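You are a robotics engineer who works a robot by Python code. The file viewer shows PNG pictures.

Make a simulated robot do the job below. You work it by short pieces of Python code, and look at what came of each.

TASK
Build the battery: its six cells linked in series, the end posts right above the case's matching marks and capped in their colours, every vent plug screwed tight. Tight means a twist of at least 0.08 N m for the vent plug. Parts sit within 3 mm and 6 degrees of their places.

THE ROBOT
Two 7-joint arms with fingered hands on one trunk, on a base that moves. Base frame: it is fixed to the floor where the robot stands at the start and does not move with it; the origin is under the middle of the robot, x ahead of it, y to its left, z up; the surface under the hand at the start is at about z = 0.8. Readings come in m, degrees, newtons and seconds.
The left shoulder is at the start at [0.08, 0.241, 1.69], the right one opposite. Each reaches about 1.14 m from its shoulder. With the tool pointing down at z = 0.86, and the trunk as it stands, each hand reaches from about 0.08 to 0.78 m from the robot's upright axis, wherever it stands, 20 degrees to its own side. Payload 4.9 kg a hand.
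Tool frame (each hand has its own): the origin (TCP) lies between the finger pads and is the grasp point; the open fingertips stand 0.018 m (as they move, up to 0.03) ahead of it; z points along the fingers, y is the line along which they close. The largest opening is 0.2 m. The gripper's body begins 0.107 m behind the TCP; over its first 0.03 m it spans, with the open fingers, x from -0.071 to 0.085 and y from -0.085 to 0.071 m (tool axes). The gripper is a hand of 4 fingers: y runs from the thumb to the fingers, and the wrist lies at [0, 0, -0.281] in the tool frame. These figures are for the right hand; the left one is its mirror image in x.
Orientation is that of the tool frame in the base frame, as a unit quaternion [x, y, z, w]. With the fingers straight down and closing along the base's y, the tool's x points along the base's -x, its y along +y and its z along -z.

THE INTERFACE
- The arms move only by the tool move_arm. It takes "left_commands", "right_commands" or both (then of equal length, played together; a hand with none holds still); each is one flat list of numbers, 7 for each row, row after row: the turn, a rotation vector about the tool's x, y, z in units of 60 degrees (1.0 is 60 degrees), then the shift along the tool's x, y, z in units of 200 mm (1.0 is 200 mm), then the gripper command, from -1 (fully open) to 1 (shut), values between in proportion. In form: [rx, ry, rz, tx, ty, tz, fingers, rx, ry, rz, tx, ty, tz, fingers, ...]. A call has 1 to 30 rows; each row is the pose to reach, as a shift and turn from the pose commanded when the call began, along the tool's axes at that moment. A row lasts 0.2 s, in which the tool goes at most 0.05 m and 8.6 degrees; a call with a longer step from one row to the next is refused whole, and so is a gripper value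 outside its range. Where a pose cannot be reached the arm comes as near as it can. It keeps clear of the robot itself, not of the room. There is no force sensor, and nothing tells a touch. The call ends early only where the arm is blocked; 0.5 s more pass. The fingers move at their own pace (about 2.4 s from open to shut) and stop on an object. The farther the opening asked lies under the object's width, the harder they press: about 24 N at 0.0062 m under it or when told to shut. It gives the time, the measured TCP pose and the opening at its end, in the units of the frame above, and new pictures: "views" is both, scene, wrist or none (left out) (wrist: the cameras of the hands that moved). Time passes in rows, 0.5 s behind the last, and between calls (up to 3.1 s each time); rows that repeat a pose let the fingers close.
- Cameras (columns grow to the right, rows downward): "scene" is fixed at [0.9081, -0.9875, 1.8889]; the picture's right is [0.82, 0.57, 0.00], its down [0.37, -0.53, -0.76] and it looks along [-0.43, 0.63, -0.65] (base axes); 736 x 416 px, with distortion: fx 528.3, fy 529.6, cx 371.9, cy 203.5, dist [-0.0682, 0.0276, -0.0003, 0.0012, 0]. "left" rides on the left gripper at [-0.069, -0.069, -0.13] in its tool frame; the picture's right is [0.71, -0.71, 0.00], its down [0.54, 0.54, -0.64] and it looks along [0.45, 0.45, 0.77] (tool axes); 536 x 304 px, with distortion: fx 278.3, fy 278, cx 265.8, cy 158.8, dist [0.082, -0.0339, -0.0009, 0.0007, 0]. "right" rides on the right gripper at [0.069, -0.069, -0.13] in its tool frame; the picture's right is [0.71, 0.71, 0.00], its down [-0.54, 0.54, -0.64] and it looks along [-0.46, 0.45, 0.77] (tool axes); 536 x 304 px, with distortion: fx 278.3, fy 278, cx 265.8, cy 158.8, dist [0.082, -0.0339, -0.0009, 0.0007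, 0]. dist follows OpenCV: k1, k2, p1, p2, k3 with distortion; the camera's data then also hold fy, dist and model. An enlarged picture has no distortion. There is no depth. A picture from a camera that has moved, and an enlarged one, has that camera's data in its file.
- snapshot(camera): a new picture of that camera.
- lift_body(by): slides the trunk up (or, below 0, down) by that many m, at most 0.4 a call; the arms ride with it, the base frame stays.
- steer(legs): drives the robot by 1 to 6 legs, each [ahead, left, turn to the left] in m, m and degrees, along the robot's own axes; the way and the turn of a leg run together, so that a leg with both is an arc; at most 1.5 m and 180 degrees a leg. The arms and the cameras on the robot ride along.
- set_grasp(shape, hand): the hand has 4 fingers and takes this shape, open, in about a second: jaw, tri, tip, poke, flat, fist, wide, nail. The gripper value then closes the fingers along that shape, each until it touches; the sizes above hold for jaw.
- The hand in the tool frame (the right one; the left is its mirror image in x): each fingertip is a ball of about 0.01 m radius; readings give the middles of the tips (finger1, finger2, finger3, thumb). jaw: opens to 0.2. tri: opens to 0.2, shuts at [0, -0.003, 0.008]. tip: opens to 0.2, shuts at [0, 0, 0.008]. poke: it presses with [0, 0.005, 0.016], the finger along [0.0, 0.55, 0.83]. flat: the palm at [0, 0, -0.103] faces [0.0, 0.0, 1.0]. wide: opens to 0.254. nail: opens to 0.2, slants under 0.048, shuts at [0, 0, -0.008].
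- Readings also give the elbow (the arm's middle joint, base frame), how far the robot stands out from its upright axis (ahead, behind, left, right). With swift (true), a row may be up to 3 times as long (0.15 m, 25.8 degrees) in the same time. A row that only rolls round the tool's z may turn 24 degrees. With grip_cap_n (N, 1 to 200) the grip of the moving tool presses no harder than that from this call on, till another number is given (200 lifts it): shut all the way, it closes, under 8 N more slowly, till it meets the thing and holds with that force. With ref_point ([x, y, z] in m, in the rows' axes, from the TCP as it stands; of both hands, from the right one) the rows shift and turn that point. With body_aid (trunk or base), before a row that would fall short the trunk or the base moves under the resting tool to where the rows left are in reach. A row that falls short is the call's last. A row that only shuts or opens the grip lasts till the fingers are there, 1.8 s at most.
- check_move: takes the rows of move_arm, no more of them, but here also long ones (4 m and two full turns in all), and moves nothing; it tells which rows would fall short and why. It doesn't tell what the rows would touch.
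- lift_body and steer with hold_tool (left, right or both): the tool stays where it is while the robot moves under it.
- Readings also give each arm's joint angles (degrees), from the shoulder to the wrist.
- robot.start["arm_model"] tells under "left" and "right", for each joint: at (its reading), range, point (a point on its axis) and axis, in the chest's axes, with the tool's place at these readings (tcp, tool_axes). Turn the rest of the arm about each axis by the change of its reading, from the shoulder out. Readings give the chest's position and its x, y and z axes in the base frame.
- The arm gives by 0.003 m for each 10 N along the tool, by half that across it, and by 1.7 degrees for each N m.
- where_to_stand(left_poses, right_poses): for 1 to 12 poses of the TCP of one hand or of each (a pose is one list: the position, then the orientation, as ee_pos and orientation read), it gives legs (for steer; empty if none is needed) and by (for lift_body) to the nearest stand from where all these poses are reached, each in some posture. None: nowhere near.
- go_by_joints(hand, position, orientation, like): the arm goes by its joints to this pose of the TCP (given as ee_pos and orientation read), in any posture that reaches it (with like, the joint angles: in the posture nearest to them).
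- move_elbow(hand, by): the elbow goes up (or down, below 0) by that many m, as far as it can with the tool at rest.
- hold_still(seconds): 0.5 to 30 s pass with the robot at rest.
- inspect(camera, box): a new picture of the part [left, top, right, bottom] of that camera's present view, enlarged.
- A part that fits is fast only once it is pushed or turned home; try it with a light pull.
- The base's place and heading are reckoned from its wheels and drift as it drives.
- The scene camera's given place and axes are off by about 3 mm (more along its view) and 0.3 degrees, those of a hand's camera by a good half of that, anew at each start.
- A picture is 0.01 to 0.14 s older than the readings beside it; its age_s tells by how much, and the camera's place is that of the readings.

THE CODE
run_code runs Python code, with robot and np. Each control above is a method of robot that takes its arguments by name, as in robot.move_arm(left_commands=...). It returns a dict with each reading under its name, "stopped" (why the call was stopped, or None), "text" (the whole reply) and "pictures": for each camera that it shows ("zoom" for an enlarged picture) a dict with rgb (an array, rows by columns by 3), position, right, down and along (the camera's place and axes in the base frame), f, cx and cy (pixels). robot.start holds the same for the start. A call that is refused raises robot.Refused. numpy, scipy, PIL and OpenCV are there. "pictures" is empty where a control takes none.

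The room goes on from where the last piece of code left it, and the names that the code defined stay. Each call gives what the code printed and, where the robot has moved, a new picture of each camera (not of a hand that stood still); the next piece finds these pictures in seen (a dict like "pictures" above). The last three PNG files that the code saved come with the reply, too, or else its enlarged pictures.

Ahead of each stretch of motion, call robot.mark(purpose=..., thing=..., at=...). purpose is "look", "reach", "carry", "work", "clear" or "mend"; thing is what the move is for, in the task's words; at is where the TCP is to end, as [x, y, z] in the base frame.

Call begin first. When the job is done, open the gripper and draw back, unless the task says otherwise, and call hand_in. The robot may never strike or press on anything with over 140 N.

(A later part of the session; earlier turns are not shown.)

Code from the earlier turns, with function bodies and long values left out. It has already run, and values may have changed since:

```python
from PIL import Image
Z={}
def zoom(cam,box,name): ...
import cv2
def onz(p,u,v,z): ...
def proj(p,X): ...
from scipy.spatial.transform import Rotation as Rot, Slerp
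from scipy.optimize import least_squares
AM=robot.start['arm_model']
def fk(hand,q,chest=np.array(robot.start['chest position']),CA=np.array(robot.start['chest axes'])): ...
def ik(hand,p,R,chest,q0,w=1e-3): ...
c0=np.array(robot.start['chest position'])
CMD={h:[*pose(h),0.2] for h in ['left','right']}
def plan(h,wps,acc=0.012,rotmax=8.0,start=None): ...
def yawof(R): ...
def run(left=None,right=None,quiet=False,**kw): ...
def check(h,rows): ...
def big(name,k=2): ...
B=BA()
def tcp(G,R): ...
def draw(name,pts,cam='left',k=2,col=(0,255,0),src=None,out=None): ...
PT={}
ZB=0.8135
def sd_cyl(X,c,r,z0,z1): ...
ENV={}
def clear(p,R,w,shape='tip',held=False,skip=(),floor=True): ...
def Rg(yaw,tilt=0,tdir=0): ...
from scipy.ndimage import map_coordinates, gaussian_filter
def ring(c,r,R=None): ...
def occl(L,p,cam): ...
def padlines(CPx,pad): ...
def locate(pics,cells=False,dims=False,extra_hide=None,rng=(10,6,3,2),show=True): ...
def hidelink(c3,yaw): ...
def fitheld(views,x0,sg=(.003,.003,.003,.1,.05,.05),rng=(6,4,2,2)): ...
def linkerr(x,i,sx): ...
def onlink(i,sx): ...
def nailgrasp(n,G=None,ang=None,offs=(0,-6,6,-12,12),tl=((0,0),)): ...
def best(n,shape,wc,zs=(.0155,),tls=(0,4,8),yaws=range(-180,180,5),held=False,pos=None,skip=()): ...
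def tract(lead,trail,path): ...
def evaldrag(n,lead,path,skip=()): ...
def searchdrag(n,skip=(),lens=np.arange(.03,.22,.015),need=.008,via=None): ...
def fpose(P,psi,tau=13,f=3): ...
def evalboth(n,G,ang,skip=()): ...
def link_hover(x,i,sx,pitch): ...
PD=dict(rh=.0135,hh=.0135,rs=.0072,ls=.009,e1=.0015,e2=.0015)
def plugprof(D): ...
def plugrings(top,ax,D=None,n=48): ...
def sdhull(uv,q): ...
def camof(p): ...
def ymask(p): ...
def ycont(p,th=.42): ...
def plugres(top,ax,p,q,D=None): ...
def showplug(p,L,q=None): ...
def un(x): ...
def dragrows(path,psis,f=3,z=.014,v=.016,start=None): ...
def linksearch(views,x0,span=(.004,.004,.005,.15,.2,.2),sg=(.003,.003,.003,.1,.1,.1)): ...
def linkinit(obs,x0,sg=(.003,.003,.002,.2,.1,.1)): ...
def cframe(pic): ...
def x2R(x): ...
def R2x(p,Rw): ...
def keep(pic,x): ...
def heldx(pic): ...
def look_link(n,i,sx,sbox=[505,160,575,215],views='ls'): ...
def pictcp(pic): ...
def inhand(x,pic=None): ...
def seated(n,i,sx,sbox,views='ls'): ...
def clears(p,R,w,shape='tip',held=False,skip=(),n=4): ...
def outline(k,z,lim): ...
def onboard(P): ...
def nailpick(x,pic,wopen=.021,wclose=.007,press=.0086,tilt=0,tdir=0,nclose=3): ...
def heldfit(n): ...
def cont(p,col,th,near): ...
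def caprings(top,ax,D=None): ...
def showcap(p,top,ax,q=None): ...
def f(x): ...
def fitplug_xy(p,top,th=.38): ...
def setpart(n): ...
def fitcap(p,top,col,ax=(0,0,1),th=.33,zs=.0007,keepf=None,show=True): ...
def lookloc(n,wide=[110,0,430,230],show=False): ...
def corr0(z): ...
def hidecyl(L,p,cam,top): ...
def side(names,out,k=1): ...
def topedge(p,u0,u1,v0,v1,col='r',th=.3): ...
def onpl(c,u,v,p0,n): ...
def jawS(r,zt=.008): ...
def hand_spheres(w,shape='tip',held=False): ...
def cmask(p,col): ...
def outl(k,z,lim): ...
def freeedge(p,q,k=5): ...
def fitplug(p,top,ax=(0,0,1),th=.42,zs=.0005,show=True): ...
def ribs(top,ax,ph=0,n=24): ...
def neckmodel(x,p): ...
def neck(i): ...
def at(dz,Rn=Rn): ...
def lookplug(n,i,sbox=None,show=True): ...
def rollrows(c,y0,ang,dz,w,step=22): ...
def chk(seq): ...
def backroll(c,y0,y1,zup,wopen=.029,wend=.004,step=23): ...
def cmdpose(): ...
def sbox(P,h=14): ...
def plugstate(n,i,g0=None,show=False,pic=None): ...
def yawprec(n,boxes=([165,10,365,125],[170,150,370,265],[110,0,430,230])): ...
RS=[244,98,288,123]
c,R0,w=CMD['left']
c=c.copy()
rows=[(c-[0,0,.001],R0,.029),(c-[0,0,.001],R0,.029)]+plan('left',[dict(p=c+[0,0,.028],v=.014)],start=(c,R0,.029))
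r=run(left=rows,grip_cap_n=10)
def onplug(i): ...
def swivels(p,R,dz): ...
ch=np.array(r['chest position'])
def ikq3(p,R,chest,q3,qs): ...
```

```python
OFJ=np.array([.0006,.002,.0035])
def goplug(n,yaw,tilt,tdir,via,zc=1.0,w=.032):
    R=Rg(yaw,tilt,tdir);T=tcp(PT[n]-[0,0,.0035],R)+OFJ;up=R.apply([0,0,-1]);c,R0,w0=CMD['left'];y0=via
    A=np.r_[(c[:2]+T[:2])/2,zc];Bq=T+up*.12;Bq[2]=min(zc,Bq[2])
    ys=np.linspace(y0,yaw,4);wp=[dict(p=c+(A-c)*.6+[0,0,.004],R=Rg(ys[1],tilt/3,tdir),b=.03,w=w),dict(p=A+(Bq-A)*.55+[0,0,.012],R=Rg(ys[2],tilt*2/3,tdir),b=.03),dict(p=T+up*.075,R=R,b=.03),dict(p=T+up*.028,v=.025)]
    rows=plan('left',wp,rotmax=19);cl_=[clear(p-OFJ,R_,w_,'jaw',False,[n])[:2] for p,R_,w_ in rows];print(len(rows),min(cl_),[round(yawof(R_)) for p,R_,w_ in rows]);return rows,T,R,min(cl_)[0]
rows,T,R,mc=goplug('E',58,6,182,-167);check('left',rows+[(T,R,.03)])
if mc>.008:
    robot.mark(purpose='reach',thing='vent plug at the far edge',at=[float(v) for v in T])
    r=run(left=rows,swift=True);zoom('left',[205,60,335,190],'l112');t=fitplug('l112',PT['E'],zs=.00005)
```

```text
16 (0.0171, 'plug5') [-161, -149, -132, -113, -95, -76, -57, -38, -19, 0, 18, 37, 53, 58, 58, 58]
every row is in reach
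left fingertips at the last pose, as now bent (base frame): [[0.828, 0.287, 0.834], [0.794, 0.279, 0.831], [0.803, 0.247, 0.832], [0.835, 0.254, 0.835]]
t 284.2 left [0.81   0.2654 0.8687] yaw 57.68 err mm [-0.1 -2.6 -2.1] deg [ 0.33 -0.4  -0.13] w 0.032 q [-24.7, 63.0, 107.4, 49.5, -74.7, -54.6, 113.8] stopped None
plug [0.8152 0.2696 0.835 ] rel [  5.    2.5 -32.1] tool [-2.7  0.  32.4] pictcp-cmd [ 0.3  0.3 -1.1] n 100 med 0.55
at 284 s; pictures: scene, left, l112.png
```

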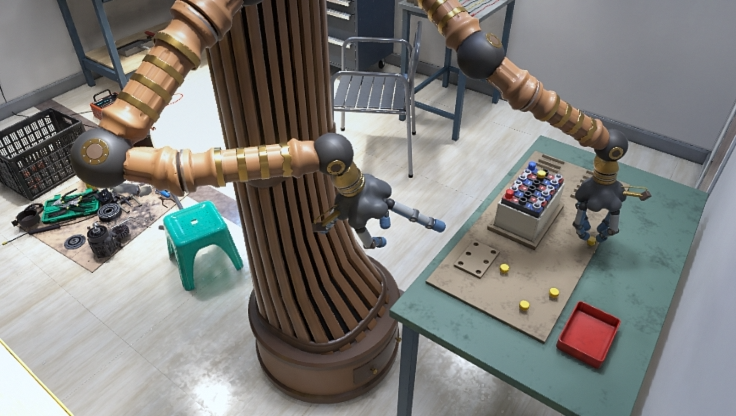

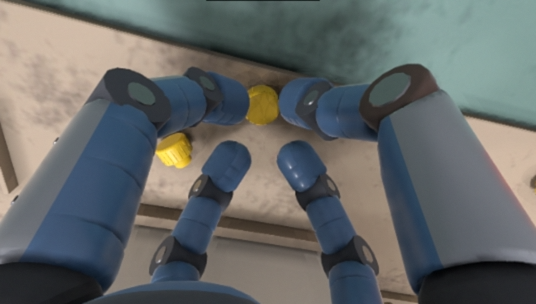

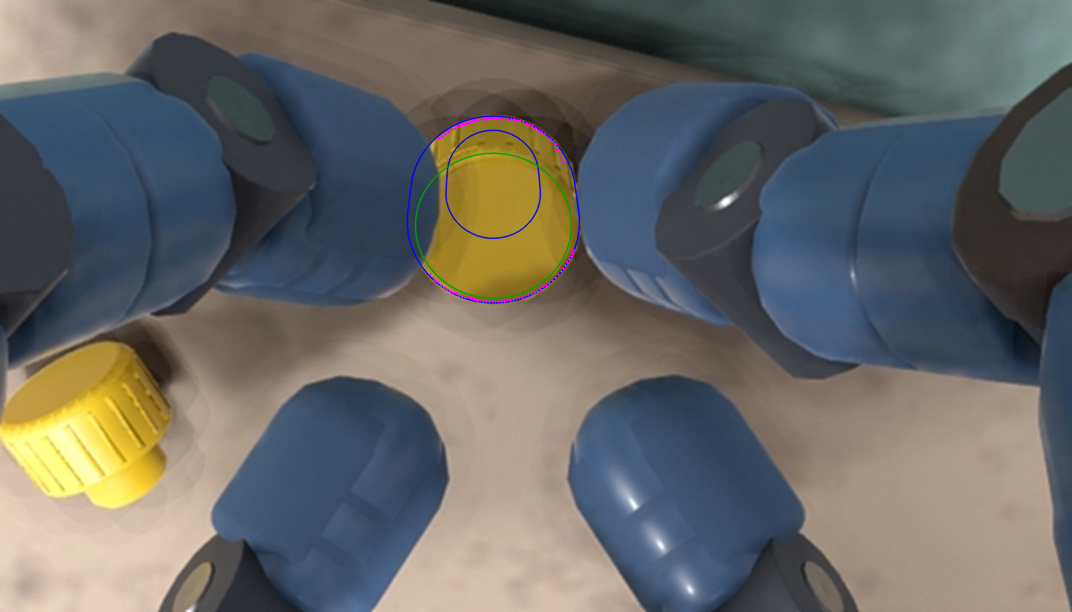

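```python
def fitplug2(pics,top,ax=(0,0,1),th=.38):
    Q={}
    for p in pics: q=cont(p,'y',th,top-[0,0,.006]);Q[p]=q[freeedge(p,q)]
    x=np.array(top,float)
    for fs in (3,.7): x=(r_:=least_squares(lambda x:np.concatenate([plugres(x,ax,p,q) for p,q in Q.items()]),x,loss='cauchy',f_scale=fs,x_scale=.001)).x
    pp,R_=pictcp(pics[0]);print('plug',x,'tool',(R_.inv().apply(x-pp)*1000).round(1),'med',np.median(np.abs(r_.fun)).round(2));return x
PD.update(hh=.0125,ls=.009)
t=fitplug2(['l112','s81'],t);zoom('left',[140,120,210,180],'lD2')
def pickplug(t,pic,depth=.0035):
    pp,R_=pictcp(pic);c,R,w=CMD['left'];T=c+(tcp(t-[0,0,depth],R)-pp);up=R.apply([0,0,-1]);print('shift',((T-c)*1000).round(1))
    return plan('left',[dict(p=T+up*.017,v=.012,b=.003),dict(p=T,v=.008)])+[(T,R,.013)]*3+[(T+up*dz,R,.013) for dz in (.005,.014)]
rows=pickplug(t,'l112')
r=run(left=rows,grip_cap_n=8);print(np.array(r['left_fingertips']))
def heldplug(n,axw=(0,0,1)):
    zoom('left',[238,98,294,154],'l'+n);p,R_=pictcp('l'+n);ax=np.array(axw,float);top=p+R_.apply([.0006,-.0008,.008])+ax*.0032
    showplug('l'+n,[(top,ax)]);im=np.array(Image.open('l'+n+'.png'));o=B.cam('l'+n,'left')['position'];draw('l'+n,[L for L in ribs(top,ax,n=20) if (L[0]-top)@(o-top)>0],'left',src=im,col=(255,0,0))
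heldplug('113')
```

```text
plug [0.8131 0.2699 0.8318] tool [-1.6  2.2 35.4] med 0.62
shift [  2.    2.9 -30.8]
t 288.1 left [0.8106 0.2679 0.851 ] yaw 57.69 err mm [-0.1 -2.9 -2.9] deg [ 0.22 -0.19 -0.14] w 0.0204 q [-22.6, 62.0, 107.8, 45.6, -76.4, -52.8, 115.5] stopped None
[[-0.0193  0.0005  0.0072]
 [ 0.0004  0.0192  0.0083]
 [ 0.0197  0.0001  0.0078]
 [-0.0002 -0.0187  0.008 ]]
at 288 s; pictures: scene, left, lD2.png, l113.png
```

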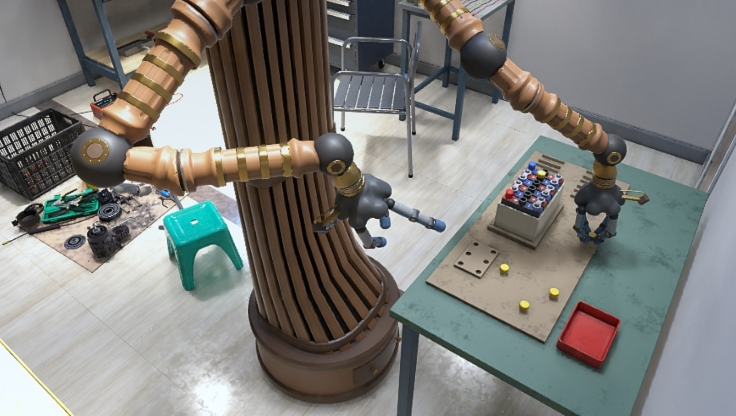

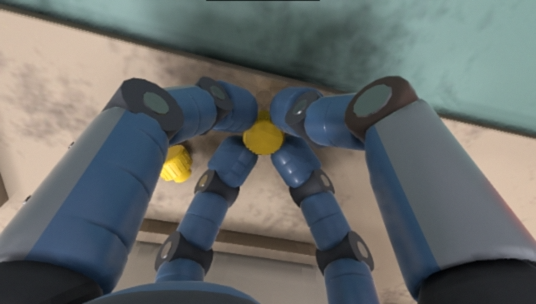

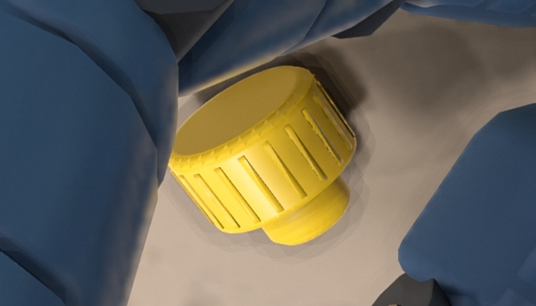

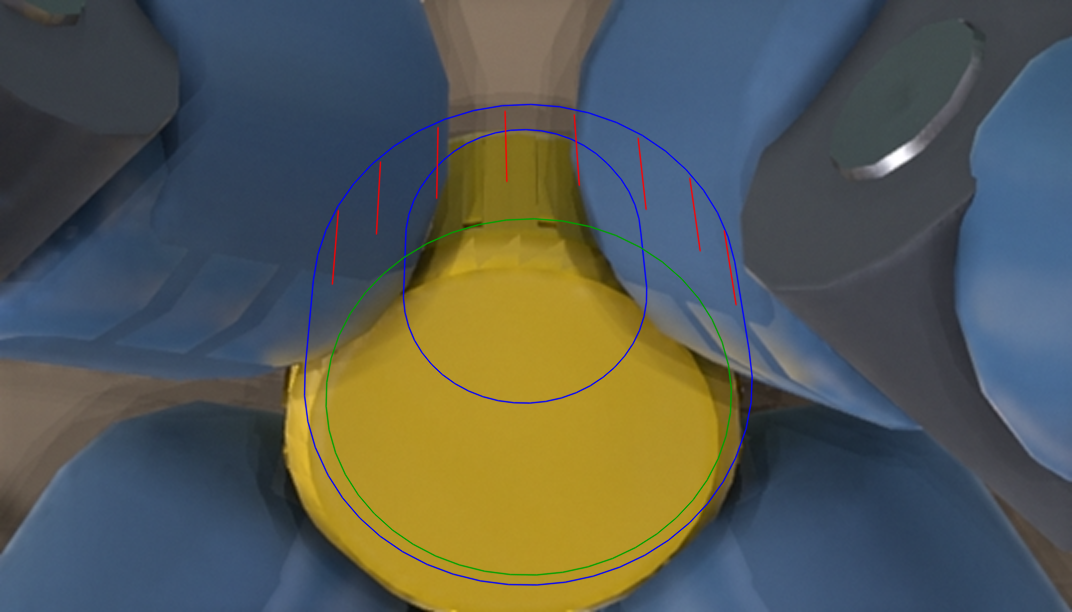

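```python
ENV.pop('E');IH={}
def carryplug(i,tiltf,topz,yaw=134,zc=1.01,hover=.004):
    c,R0,w=CMD['left'];up=R0.apply([0,0,-1]);axt=R0.inv().apply([0,0,1])*tiltf+np.array([0,0,-1])*(1-tiltf);axt/=np.linalg.norm(axt)
    foot=np.array([.0003,0,.008])-axt*(.0215-(.008-topz));IH.update(axt=axt,foot=foot,topz=topz)
    R=Rg(yaw);v=R.apply(axt);rv=np.cross(v,[0,0,1]);R=Rot.from_rotvec(rv)*R;N=neck(i);Hc=N+[0,0,hover]-R.apply(foot)+OFJ
    A=np.r_[c[:2]+(Hc-c)[:2]*.12,zc];Rm=Slerp([0,1],Rot.concatenate([R0,R]))(.4)
    rows=plan('left',[dict(p=A,R=Rm,v=.042,b=.06),dict(p=Hc+[0,0,.024],R=R,v=.04,b=.022),dict(p=Hc,v=.012)],acc=.01,rotmax=14)
    cl_=[clear(p-OFJ,R_,.02,'jaw')[:2] for p,R_,w_ in rows];cf=[round(float(min(f(np.array([p-OFJ+R_.apply(foot)])).min() for f in ENV.values()))-.007,3) for p,R_,w_ in rows];print(len(rows),min(cl_),cf)
    return rows,Hc,min(cl_)[0]
rows,Hc,mc=carryplug(3,.5,.002,136)
if mc>.003:
    robot.mark(purpose='carry',thing='vent plug for cell 3',at=[float(v) for v in Hc-[0,0,.007]])
    r=run(left=rows,swift=True)
    pt,Rt=lookloc('114',show=True);N=neck(3);print('tcp',pt,'foot-neck',((pt+Rt.apply(IH['foot'])-N)*1000).round(1),'cmd-tcp',(CMD['left'][0]-pt)*1000)
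    zoom('left',[238,98,294,154],'l114');ax=Rt.apply(IH['axt']);top=pt+Rt.apply(IH['foot'])+ax*.0215;showplug('l114',[(top,ax)]);draw('l114',[ring(N,.0109),ring(N,.0075)],'left',src=np.array(Image.open('l114.png')),col=(255,0,0))
    zoom('scene',sbox(N+[0,0,.012],22),'s114');showplug('s114',[(top,ax)])
```

```text
13 (0.011, 'neck3') [0.048, 0.05, 0.063, 0.091, 0.108, 0.086, 0.053, 0.026, 0.019, 0.022, 0.016, 0.005, -0.002]
t 291.3 left [0.6157 0.2527 0.9733] yaw 135.91 err mm [ 2.6 -1.2 -2.2] deg [ 0.28 -0.04 -0.05] w 0.0206 q [-47.2, 78.0, 121.6, 99.8, -71.5, -58.9, 165.5] stopped None
locate n 200 med 0.43 cam [-1.2 -0.2  0.9] [ 0.06  0.01 -0.02]
tcp [0.6145 0.2523 0.9718] foot-neck [2.  0.4 3.8] cmd-tcp [-1.3422  1.6789  3.6793]
at 291 s; pictures: scene, left, la114.png, l114.png, s114.png
```

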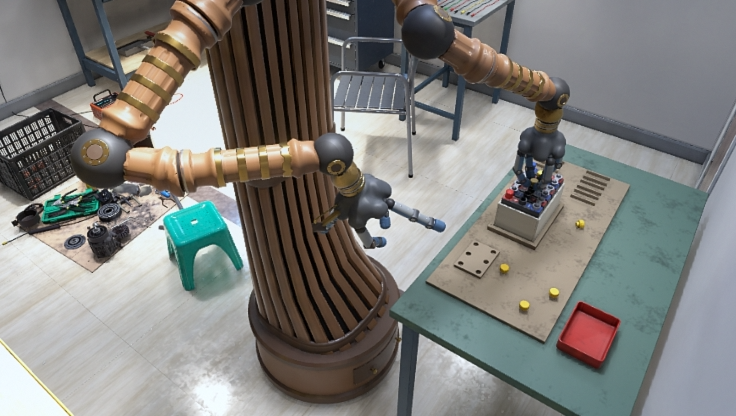

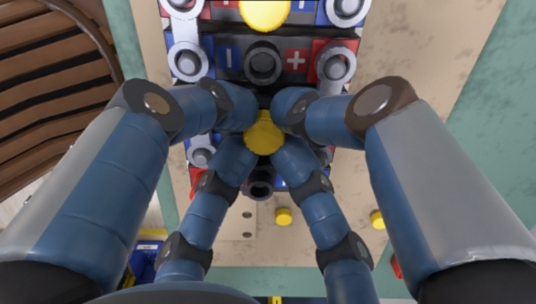

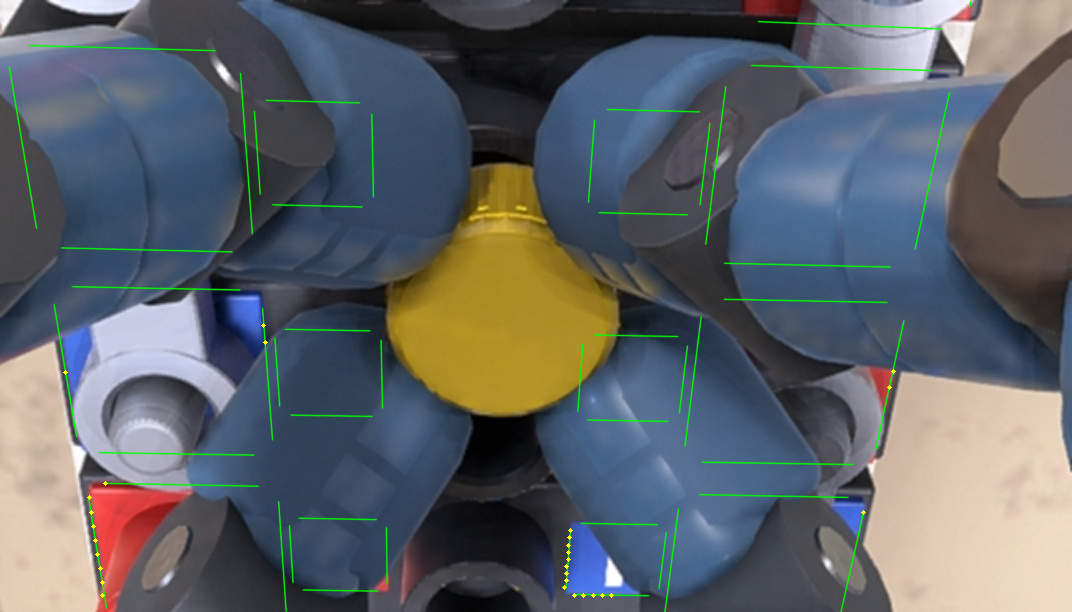

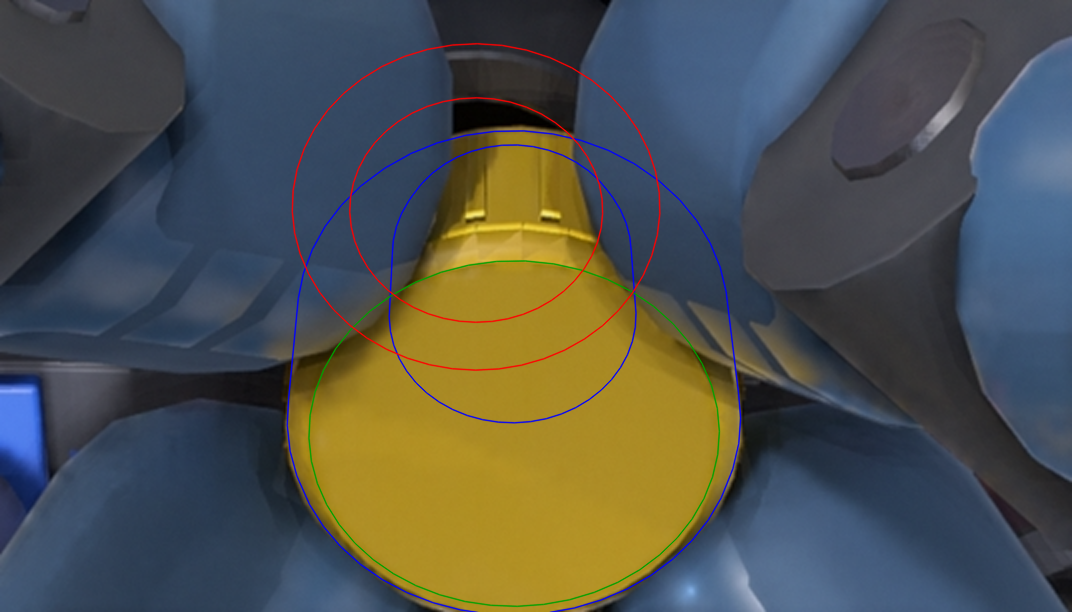

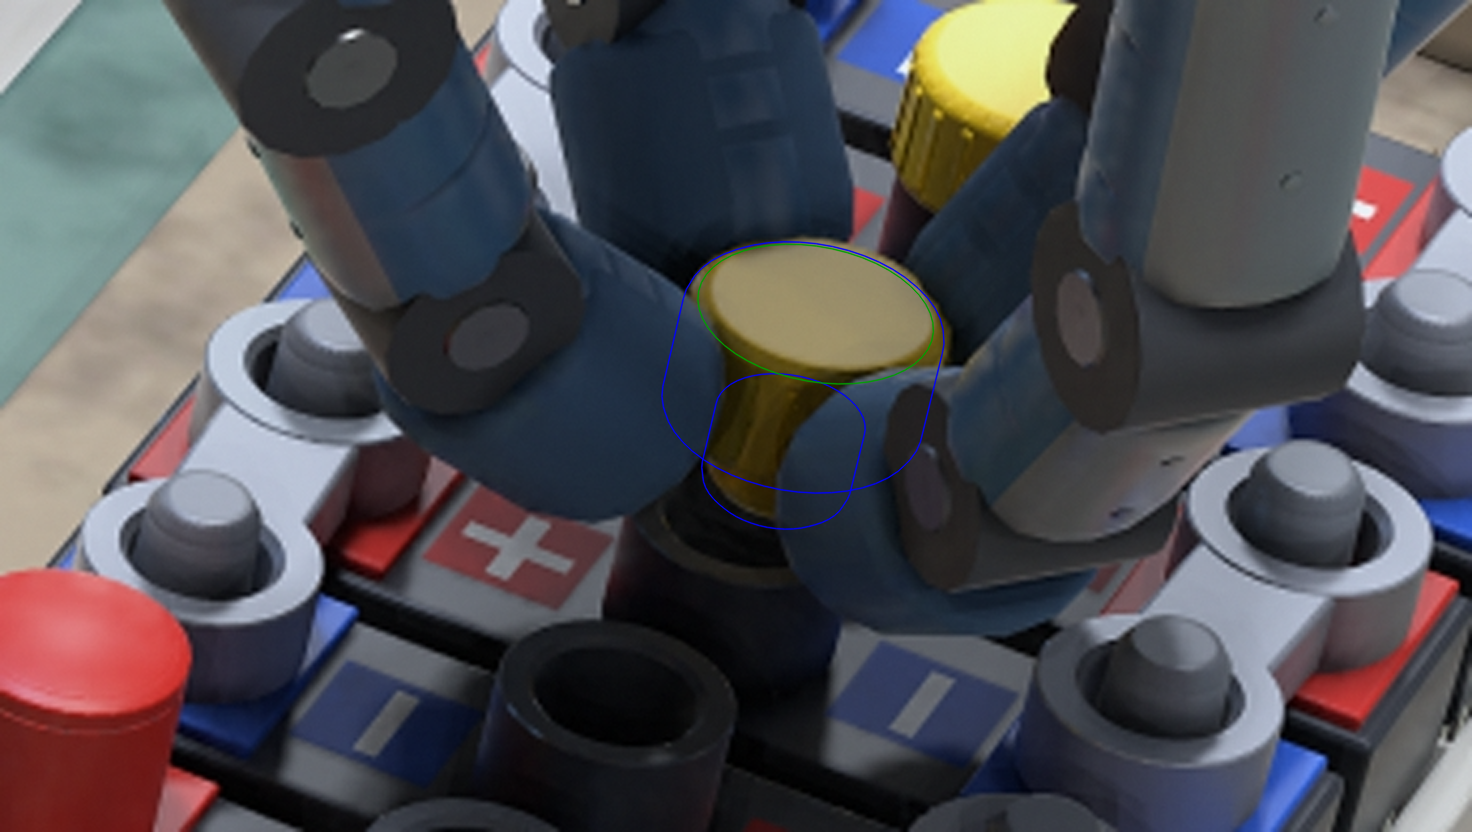

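```python
def insertrows(i,pt,Rt,press=.002,y0=136):
    c,R0,w=CMD['left'];off=c-pt;N=neck(i);at=lambda dz:N+[0,0,dz]-R0.apply(IH['foot'])+off
    rows=[(at(.0028),R0,w),(at(.0005),R0,w),(at(-.002),R0,w),(at(-.0025-press),R0,w)]
    C=np.r_[N[:2],.9635+IH['topz']-press]+off;rows+=[(C,Rg(y0),w)];return rows,C,off
def strokerows(C,N,y0,y1,w,dz=None,offend=(.0007,.0023),step=22):
    rr=rollrows(C,y0,y1-y0,(y1-y0)/360*.003 if dz is None else dz,w,step);E=N[:2]+offend
    return [(np.r_[C[:2]+(E-C[:2])*min(1,(k+1)/8),p[2]],R_,w_) for k,(p,R_,w_) in enumerate(rr)]
rows,C,off=insertrows(3,pt,Rt);w=CMD['left'][2]
r=run(left=rows);pt,Rt=lookloc('115');print('tcp-neck',((pt-N)*1000).round(1),'cmd-tcp',((CMD['left'][0]-pt)*1000).round(1))
zoom('left',[238,98,294,154],'l115');big('l115');zoom('scene',sbox(N+[0,0,.012],22),'s115');showplug('s115',[(np.r_[N[:2],.9635],[0,0,1])])
```

```text
t 292.7 left [0.6132 0.2531 0.9664] yaw 135.84 err mm [ 1.7 -0.7 -0.8] deg [ 0.45 -0.43 -0.16] w 0.0208 q [-45.3, 78.3, 122.8, 99.3, -70.5, -60.0, 163.2] stopped None
locate n 189 med 0.33 cam [-0.7  1.4  0.9] [ 0.01  0.03 -0.02]
tcp-neck [-0.8 -0.1 21. ] cmd-tcp [-0.6  1.8  1.6]
at 293 s; pictures: scene, left, lb115.png, l115.png, s115.png
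```

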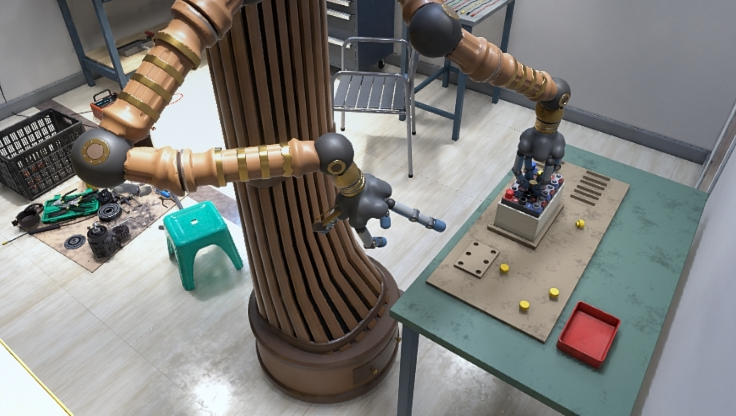

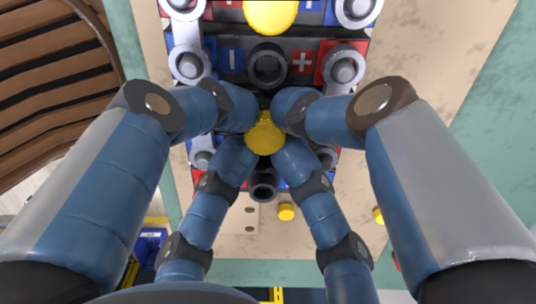

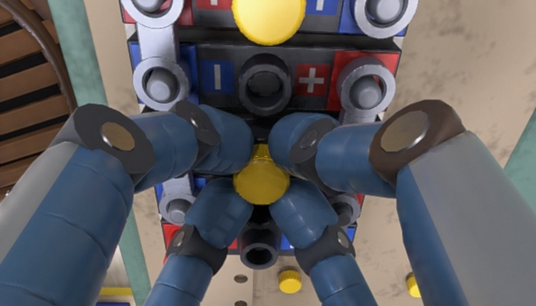

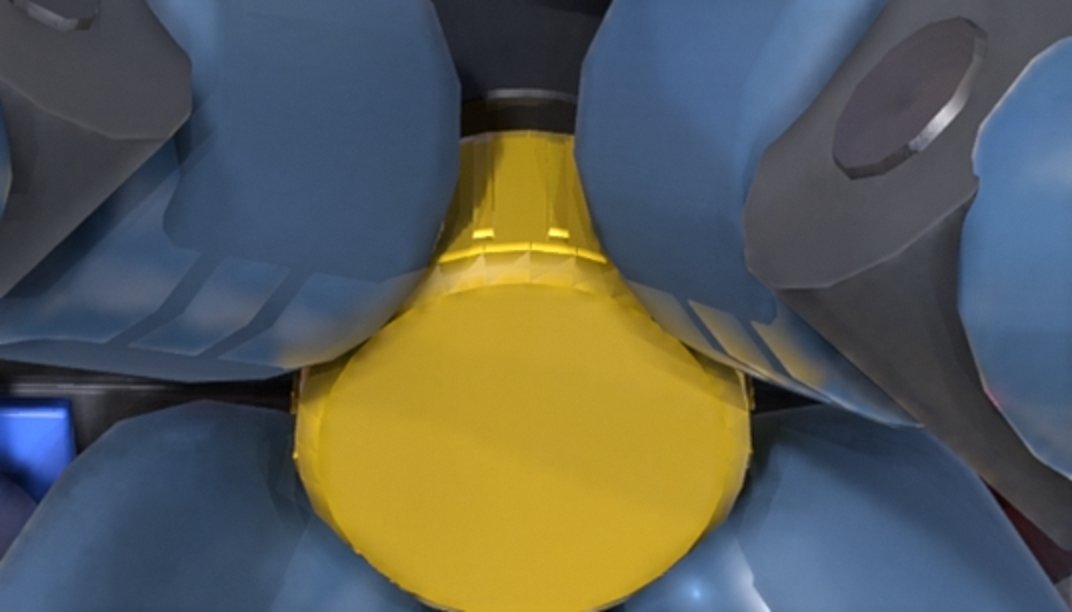

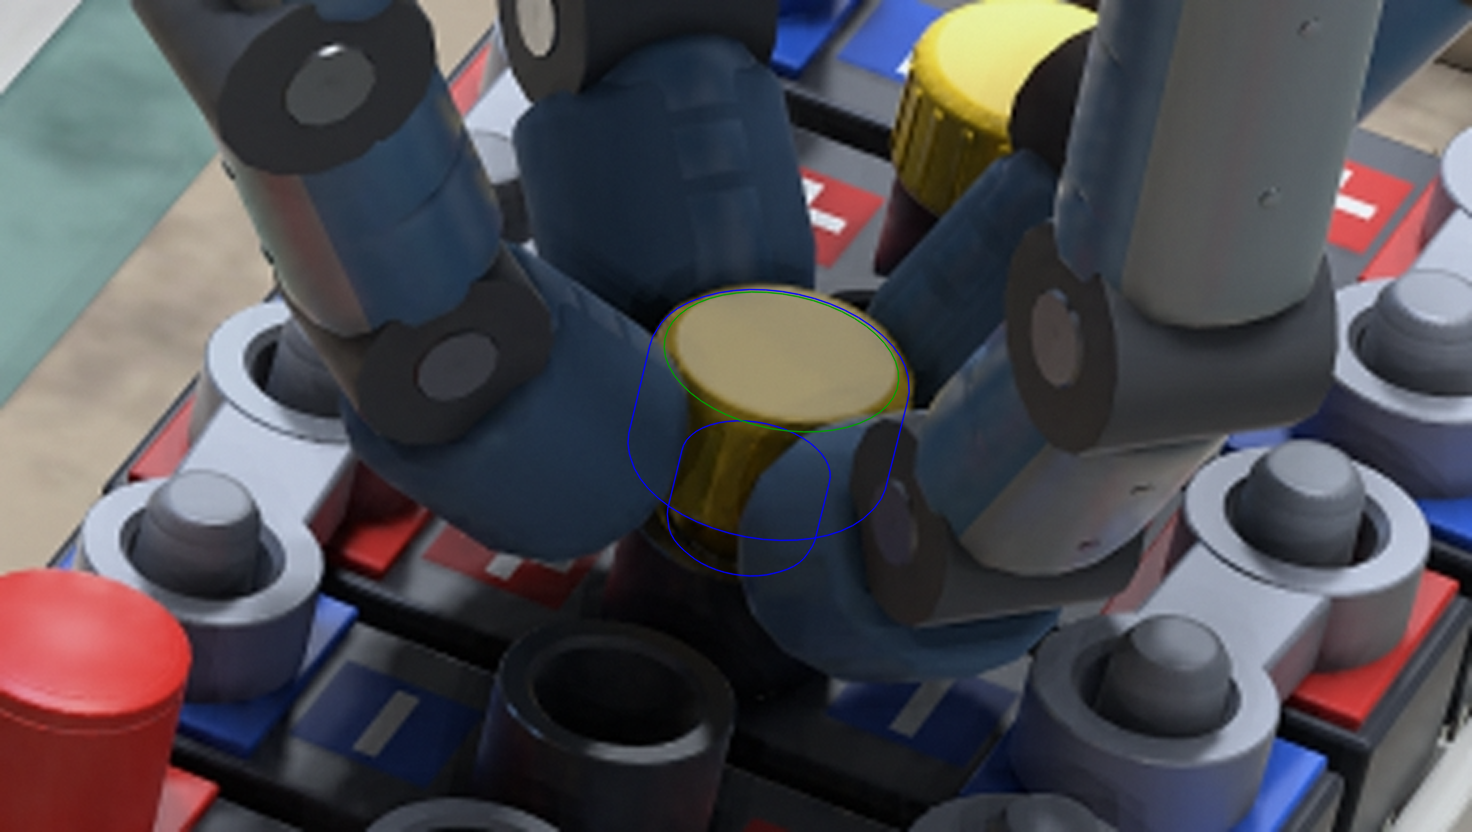

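```python
c,R0,w=CMD['left'];c=c.copy()
robot.mark(purpose='work',thing='vent plug of cell 3 (screw it in)',at=[float(v) for v in c-[0,0,.006]])
r=run(left=strokerows(c+[0,0,.0003],N,136,-242,w));print(np.array(r['left_fingertips']))
pt,Rt=lookloc('116');print('tcp-neck',((pt-N)*1000).round(1),'cmd-tcp',((CMD['left'][0]-pt)*1000).round(1))
zoom('left',[238,98,294,154],'l116');big('l116');zoom('scene',sbox(N+[0,0,.012],22),'s116');showplug('s116',[(np.r_[N[:2],.9605],[0,0,1])])
```

```text
t 296.9 left [0.6152 0.2537 0.9636] yaw 117.90 err mm [ 1.7 -0.7 -0.7] deg [ 0.22  0.14 -0.1 ] w 0.0206 q [-44.3, 18.0, 56.6, 98.3, -15.8, -107.6, -168.2] stopped None
[[-0.0187  0.0003  0.0084]
 [-0.0002  0.0204  0.0067]
 [ 0.0192  0.0001  0.007 ]
 [-0.0002 -0.0187  0.008 ]]
locate n 228 med 0.26 cam [-0.2  0.   0.7] [0.01 0.02 0.01]
tcp-neck [ 0.6  0.9 17.7] cmd-tcp [0.1 1.4 2.1]
at 297 s; pictures: scene, left, lb116.png, l116.png, s116.png
```

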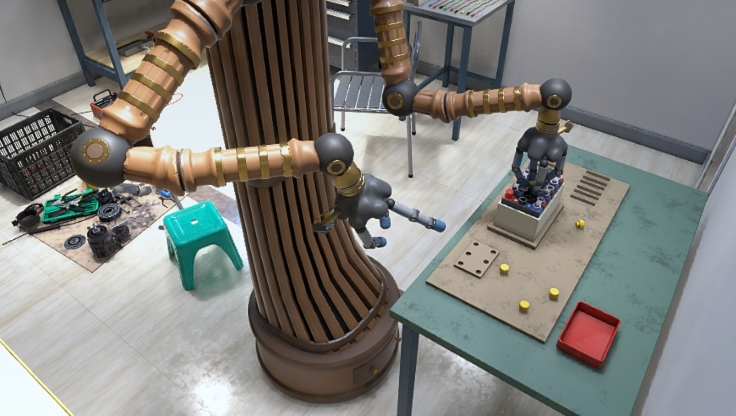

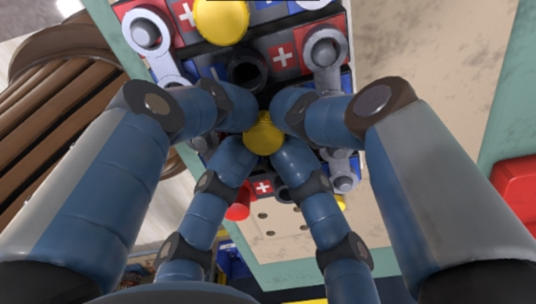

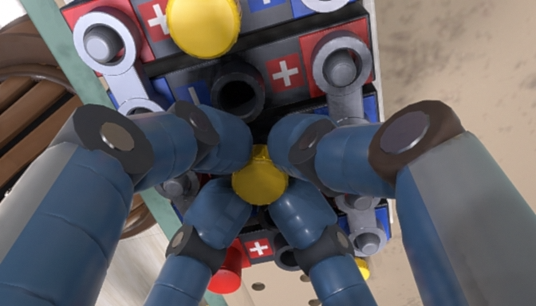

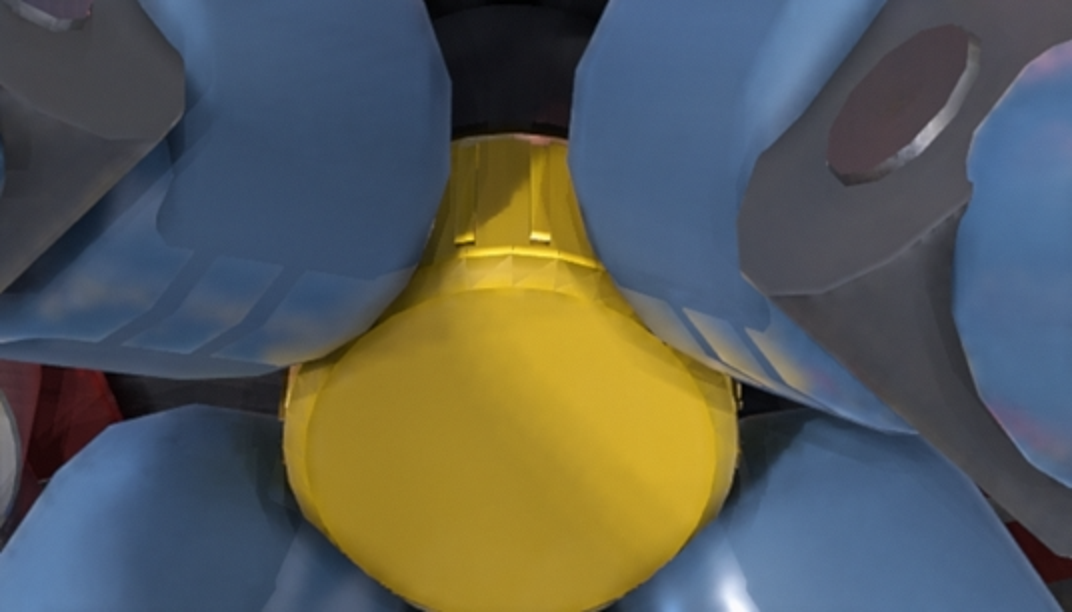

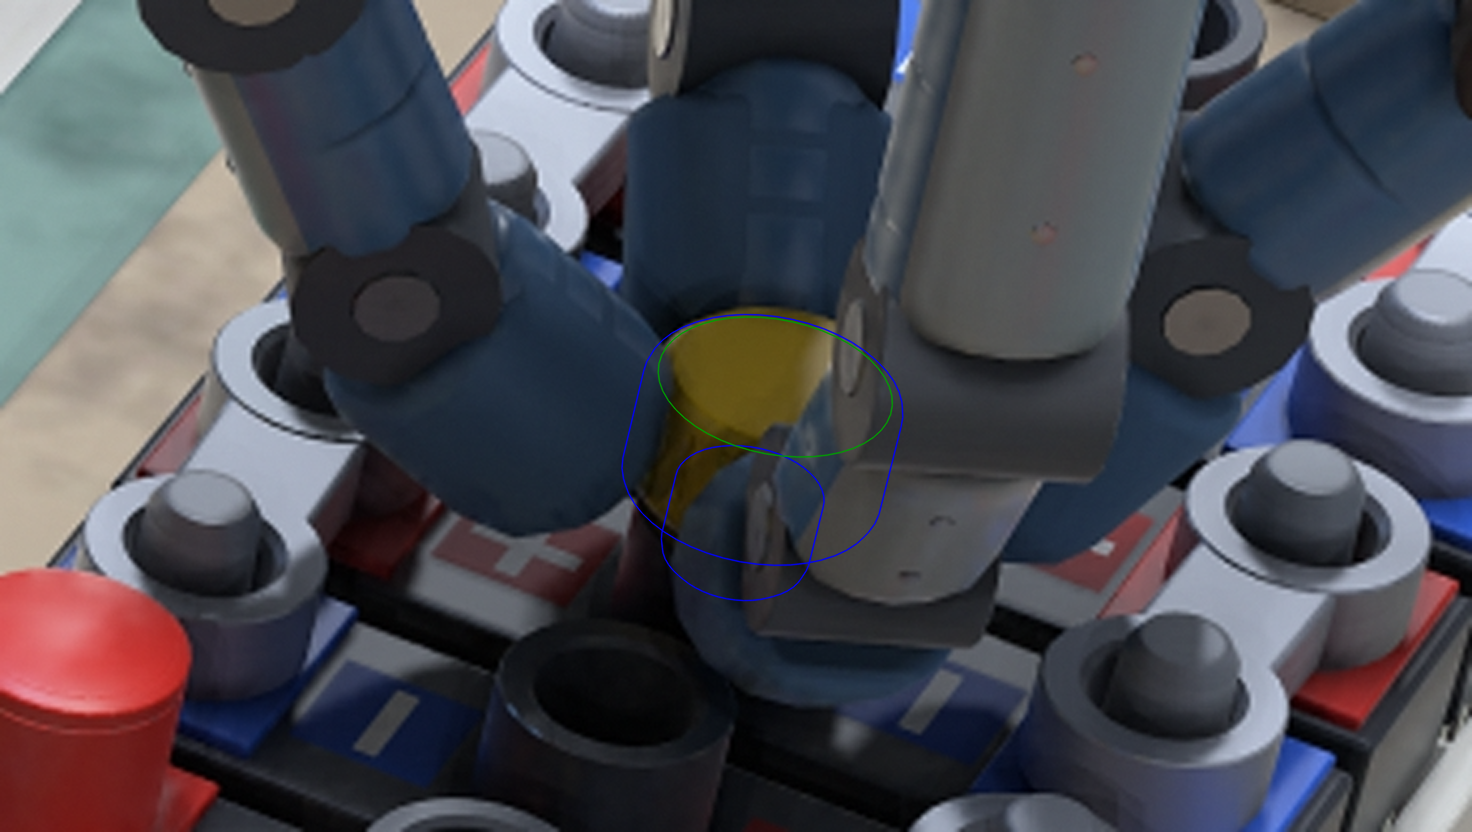

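```python
c,R0,w=CMD['left'];c=c.copy();E_=np.r_[N[:2]+[.0002,.0019],.9657+.0035]
rows=[(c+[0,0,.0012],R0,.029)];n=18;u=np.r_[.5,np.ones(n-2),.5];u=np.cumsum(u)/u.sum()
rows+=[(c+[0,0,.0012]+(E_-c-[0,0,.0012])*min(1,(k+1)/3),Rg(-242+380*f),.029) for k,f in enumerate(u)]+[(E_,Rg(138),.012)]*2
r=run(left=rows,swift=True,grip_cap_n=12);print(np.array(r['left_fingertips']))
pt,Rt=lookloc('117');print('tcp-neck',((pt-N)*1000).round(1),'cmd-tcp',((CMD['left'][0]-pt)*1000).round(1));zoom('left',RS,'lr117')
r=run(left=strokerows(E_,N,138,-172,.012,offend=(.0002,.0019)));print(np.array(r['left_fingertips']));zoom('left',RS,'lr118')
c=CMD['left'][0].copy();r=run(left=rollrows(c,-172,-45,-.0003,.012));print(np.array(r['left_fingertips']));zoom('left',RS,'lr119');plugstate('119',3)
side(['lr117','lr118','lr119'],'cmp')
```

```text
t 301.7 left [0.6135 0.253  0.9647] yaw 137.91 err mm [ 0.5 -1.  -4.5] deg [ 0.13 -0.3  -0.09] w 0.0207 q [-44.9, 78.2, 122.8, 99.0, -70.3, -60.3, 165.0] stopped None
[[-0.0191  0.0001  0.0075]
 [-0.0008  0.0191  0.0081]
 [ 0.0193  0.0005  0.0088]
 [-0.0002 -0.0187  0.008 ]]
locate n 202 med 0.37 cam [-0.5  0.4  0.6] [ 0.02 -0.02  0.04]
tcp-neck [ 0.1  0.3 21.3] cmd-tcp [0.1 1.6 3.4]
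t 305.5 left [0.614  0.2537 0.9634] yaw -172.09 err mm [ 1.  -0.3 -3.2] deg [ 0.01 -0.11 -0.09] w 0.0206 q [-54.3, 26.2, 74.5, 98.6, -25.8, -104.3, -107.6] stopped None
[[-0.0191  0.0001  0.0075]
 [ 0.0004  0.0189  0.0074]
 [ 0.0187 -0.0013  0.0078]
 [-0.0002 -0.0187  0.008 ]]
t 306.9 left [0.612  0.254  0.9638] yaw 142.80 err mm [-1.  -0.  -2.5] deg [ 0.18 -0.18 -0.2 ] w 0.0206 q [-48.7, 19.8, 63.0, 98.9, -18.4, -106.9, -145.6] stopped None
[[-0.0175  0.001   0.0073]
 [ 0.002   0.0189  0.0074]
 [ 0.0198 -0.0011  0.0077]
 [-0.0002 -0.0187  0.008 ]]
119 cell 3 gap mm 1.35 rib phase 4.0 amp 1.2
at 307 s; pictures: scene, left, lr119.png, sp119.png, cmp.png
```

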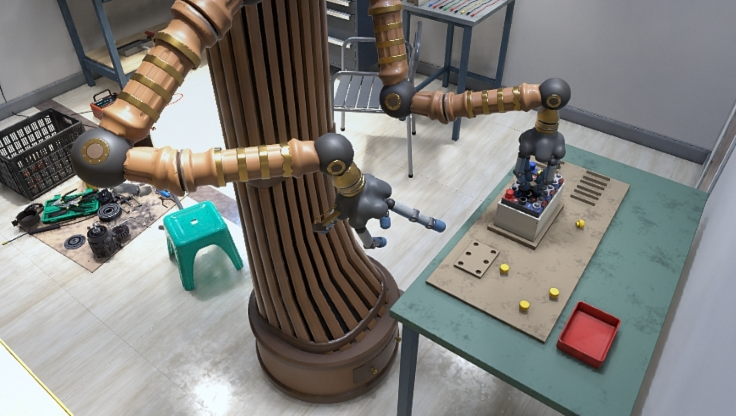

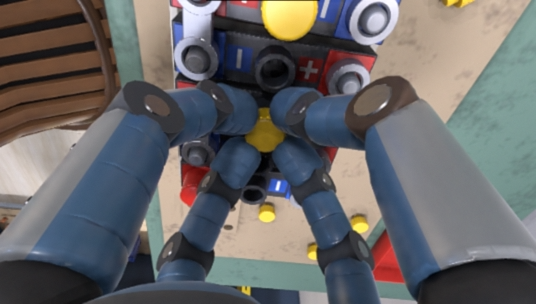

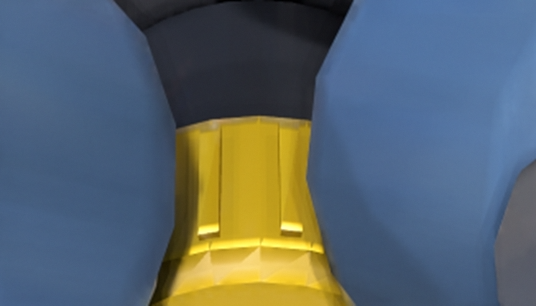

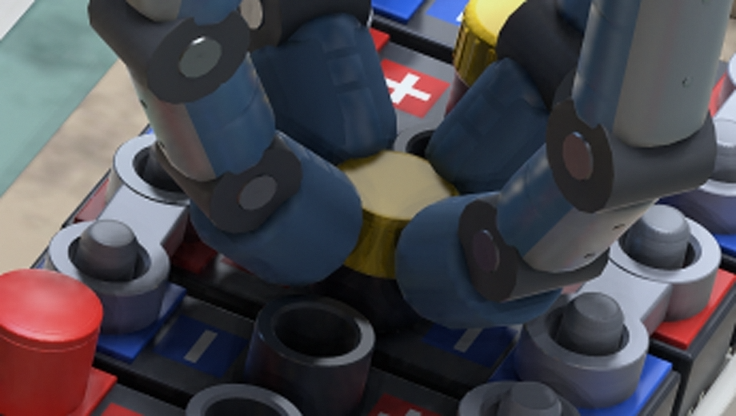

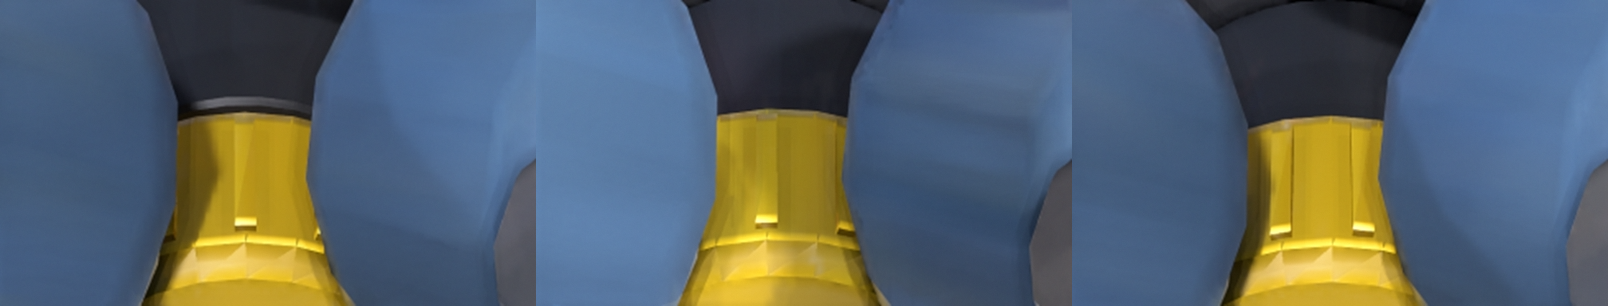

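```python
c=CMD['left'][0].copy()
r=run(left=[(c,Rg(y),.011) for y in (-223,-230)],grip_cap_n=14);print(np.array(r['left_fingertips']));zoom('left',RS,'lr120')
r=run(left=[(c,Rg(y),.011) for y in (-237,-243)]);print(np.array(r['left_fingertips']));zoom('left',RS,'lr121')
side(['lr119','lr120','lr121'],'cmp')
```

```text
t 307.8 left [0.6119 0.2542 0.9637] yaw 130.10 err mm [-1.1  0.2 -2.6] deg [ 0.01 -0.51  0.1 ] w 0.0205 q [-47.3, 18.7, 60.8, 99.1, -16.7, -107.2, -157.2] stopped None
[[-0.0175  0.001   0.0073]
 [ 0.002   0.0189  0.0074]
 [ 0.0198 -0.0011  0.0077]
 [-0.0002 -0.0187  0.008 ]]
t 308.7 left [0.6125 0.2538 0.9636] yaw 117.48 err mm [-0.5 -0.2 -2.7] deg [ 0.14 -0.22  0.48] w 0.0211 q [-44.8, 17.7, 56.9, 98.8, -15.5, -107.7, -168.3] stopped None
[[-0.0179  0.0032  0.0067]
 [ 0.0041  0.018   0.0072]
 [ 0.0186 -0.0049  0.0069]
 [-0.0001 -0.0193  0.0079]]
at 309 s; pictures: scene, left, lr120.png, lr121.png, cmp.png
```

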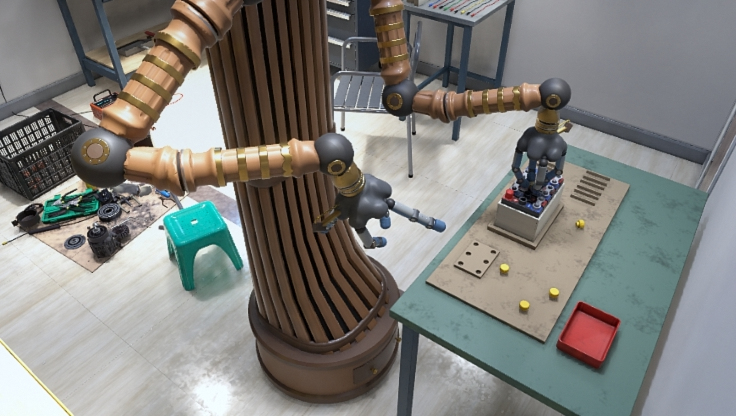

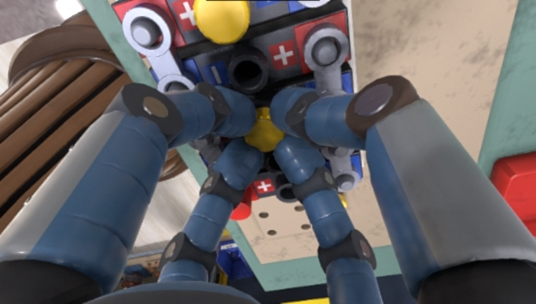

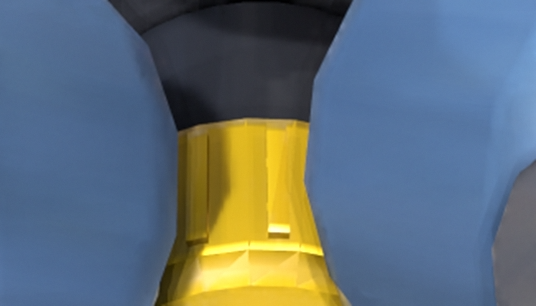

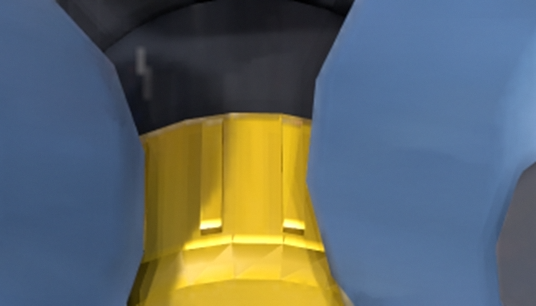

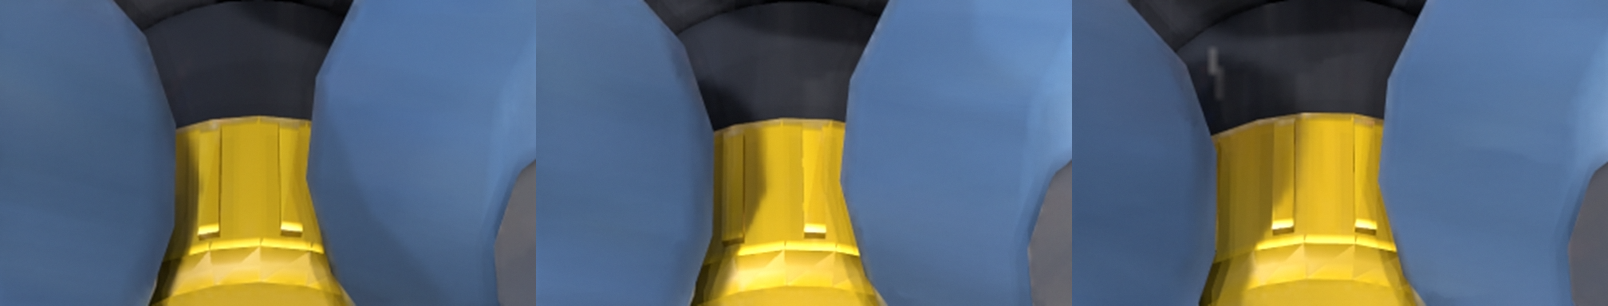

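```python
YB=([150,0,370,100],[380,0,536,120],[0,0,150,100],[200,185,330,290])
def ysnap(n):
    for k,b in enumerate(YB): zoom('left',list(b),f'yw{n}_{k}')
def ydiff(n1,n2,zplane=None):
    """hand's rotation between two picture sets, from tracked features with rough depths"""
    P1=[];P2=[];K=[]
    for k in range(len(YB)):
        a,b=[cv2.cvtColor(np.ascontiguousarray(Z[f'yw{n}_{k}']['rgb']),cv2.COLOR_RGB2GRAY).astype(np.float32) for n in (n1,n2)]
        a,b=[cv2.normalize(gaussian_filter(v,.8)-gaussian_filter(v,12),None,0,255,cv2.NORM_MINMAX).astype(np.uint8) for v in (a,b)]
        pts=cv2.goodFeaturesToTrack(a,120,.05,8);q,st,er=cv2.calcOpticalFlowPyrLK(a,b,pts,None,winSize=(21,21));c=B.cam(f'yw{n1}_{k}','left')
        pr=pictcp(f'yw{n1}_{k}');S,_=hand_spheres(.024,'jaw');Xh=pr[0]+pr[1].apply(S[:,:3])
        for u,v,s in zip(pts[:,0],q[:,0],st[:,0]):
            if not s: continue
            X=None
            for z,ok in ((.938,lambda X:abs(X[0]-.614)<.058 and abs(X[1]-.269)<.1),(ZB,lambda X:onboard([X[:2]])>0),(.8,lambda X:.47<X[0]<1.05 and -.3<X[1]<.8),(0,lambda X:True)):
                X=onz(c,*u,z)
                if ok(X): break
            o=np.array(c['position']);d=X-o;L=np.linalg.norm(d);d/=L;t=(Xh-o)@d;d2=((Xh-o)**2).sum(1)-t*t
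            if ((d2<(S[:,3]+.006)**2)&(t>.02)).any() or L>3: continue
            P1.append(X);P2.append(v-u);K.append(k)
    P1=np.array(P1);P2=np.array(P2);K=np.array(K);p0=pictcp(f'yw{n1}_0')[0]
    def f(x):
        X=p0+Rot.from_rotvec(x[:3]).inv().apply(P1-p0-x[3:]);o=np.zeros_like(P2)
        for k in set(K): c=B.cam(f'yw{n1}_{k}','left');o[K==k]=proj(c,X[K==k])-proj(c,P1[K==k])
        return (o-P2).ravel()
    r_=least_squares(f,np.zeros(6),loss='cauchy',f_scale=.3,x_scale=.001);print('n',len(P1),'rot deg',np.degrees(r_.x[:3]).round(3),'shift mm',(r_.x[3:]*1000).round(2),'med',np.median(np.abs(r_.fun)).round(2),'-> twist N m',round(float(-np.degrees(r_.x[2])/1.7),3));return r_.x
ysnap('121');c,R0,w=CMD['left'];c=c.copy()
robot.mark(purpose='clear',thing='vent plug of cell 3',at=[float(v) for v in c+[0,0,.025]])
r=run(left=[(c,R0,.029)]*2);print(np.array(r['left_fingertips']));ysnap('122');ydiff('121','122');zoom('left',RS,'lr122');side(['lr121','lr122'],'cmp')
```

```text
t 310.2 left [0.612  0.2536 0.9641] yaw 116.91 err mm [-1.  -0.4 -2.2] deg [-0.02 -0.26 -0.09] w 0.0285 q [-44.7, 17.6, 56.8, 98.9, -15.4, -107.8, -168.9] stopped None
[[-0.0244  0.0014  0.0082]
 [ 0.0001  0.0247  0.0095]
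 [ 0.0241 -0.0015  0.0082]
 [ 0.0008 -0.0235  0.0087]]
n 117 rot deg [-0.042 -0.056 -0.623] shift mm [-0.52 -0.3   0.47] med 0.28 -> twist N m 0.366
at 310 s; pictures: scene, left, yw122_3.png, lr122.png, cmp.png
```

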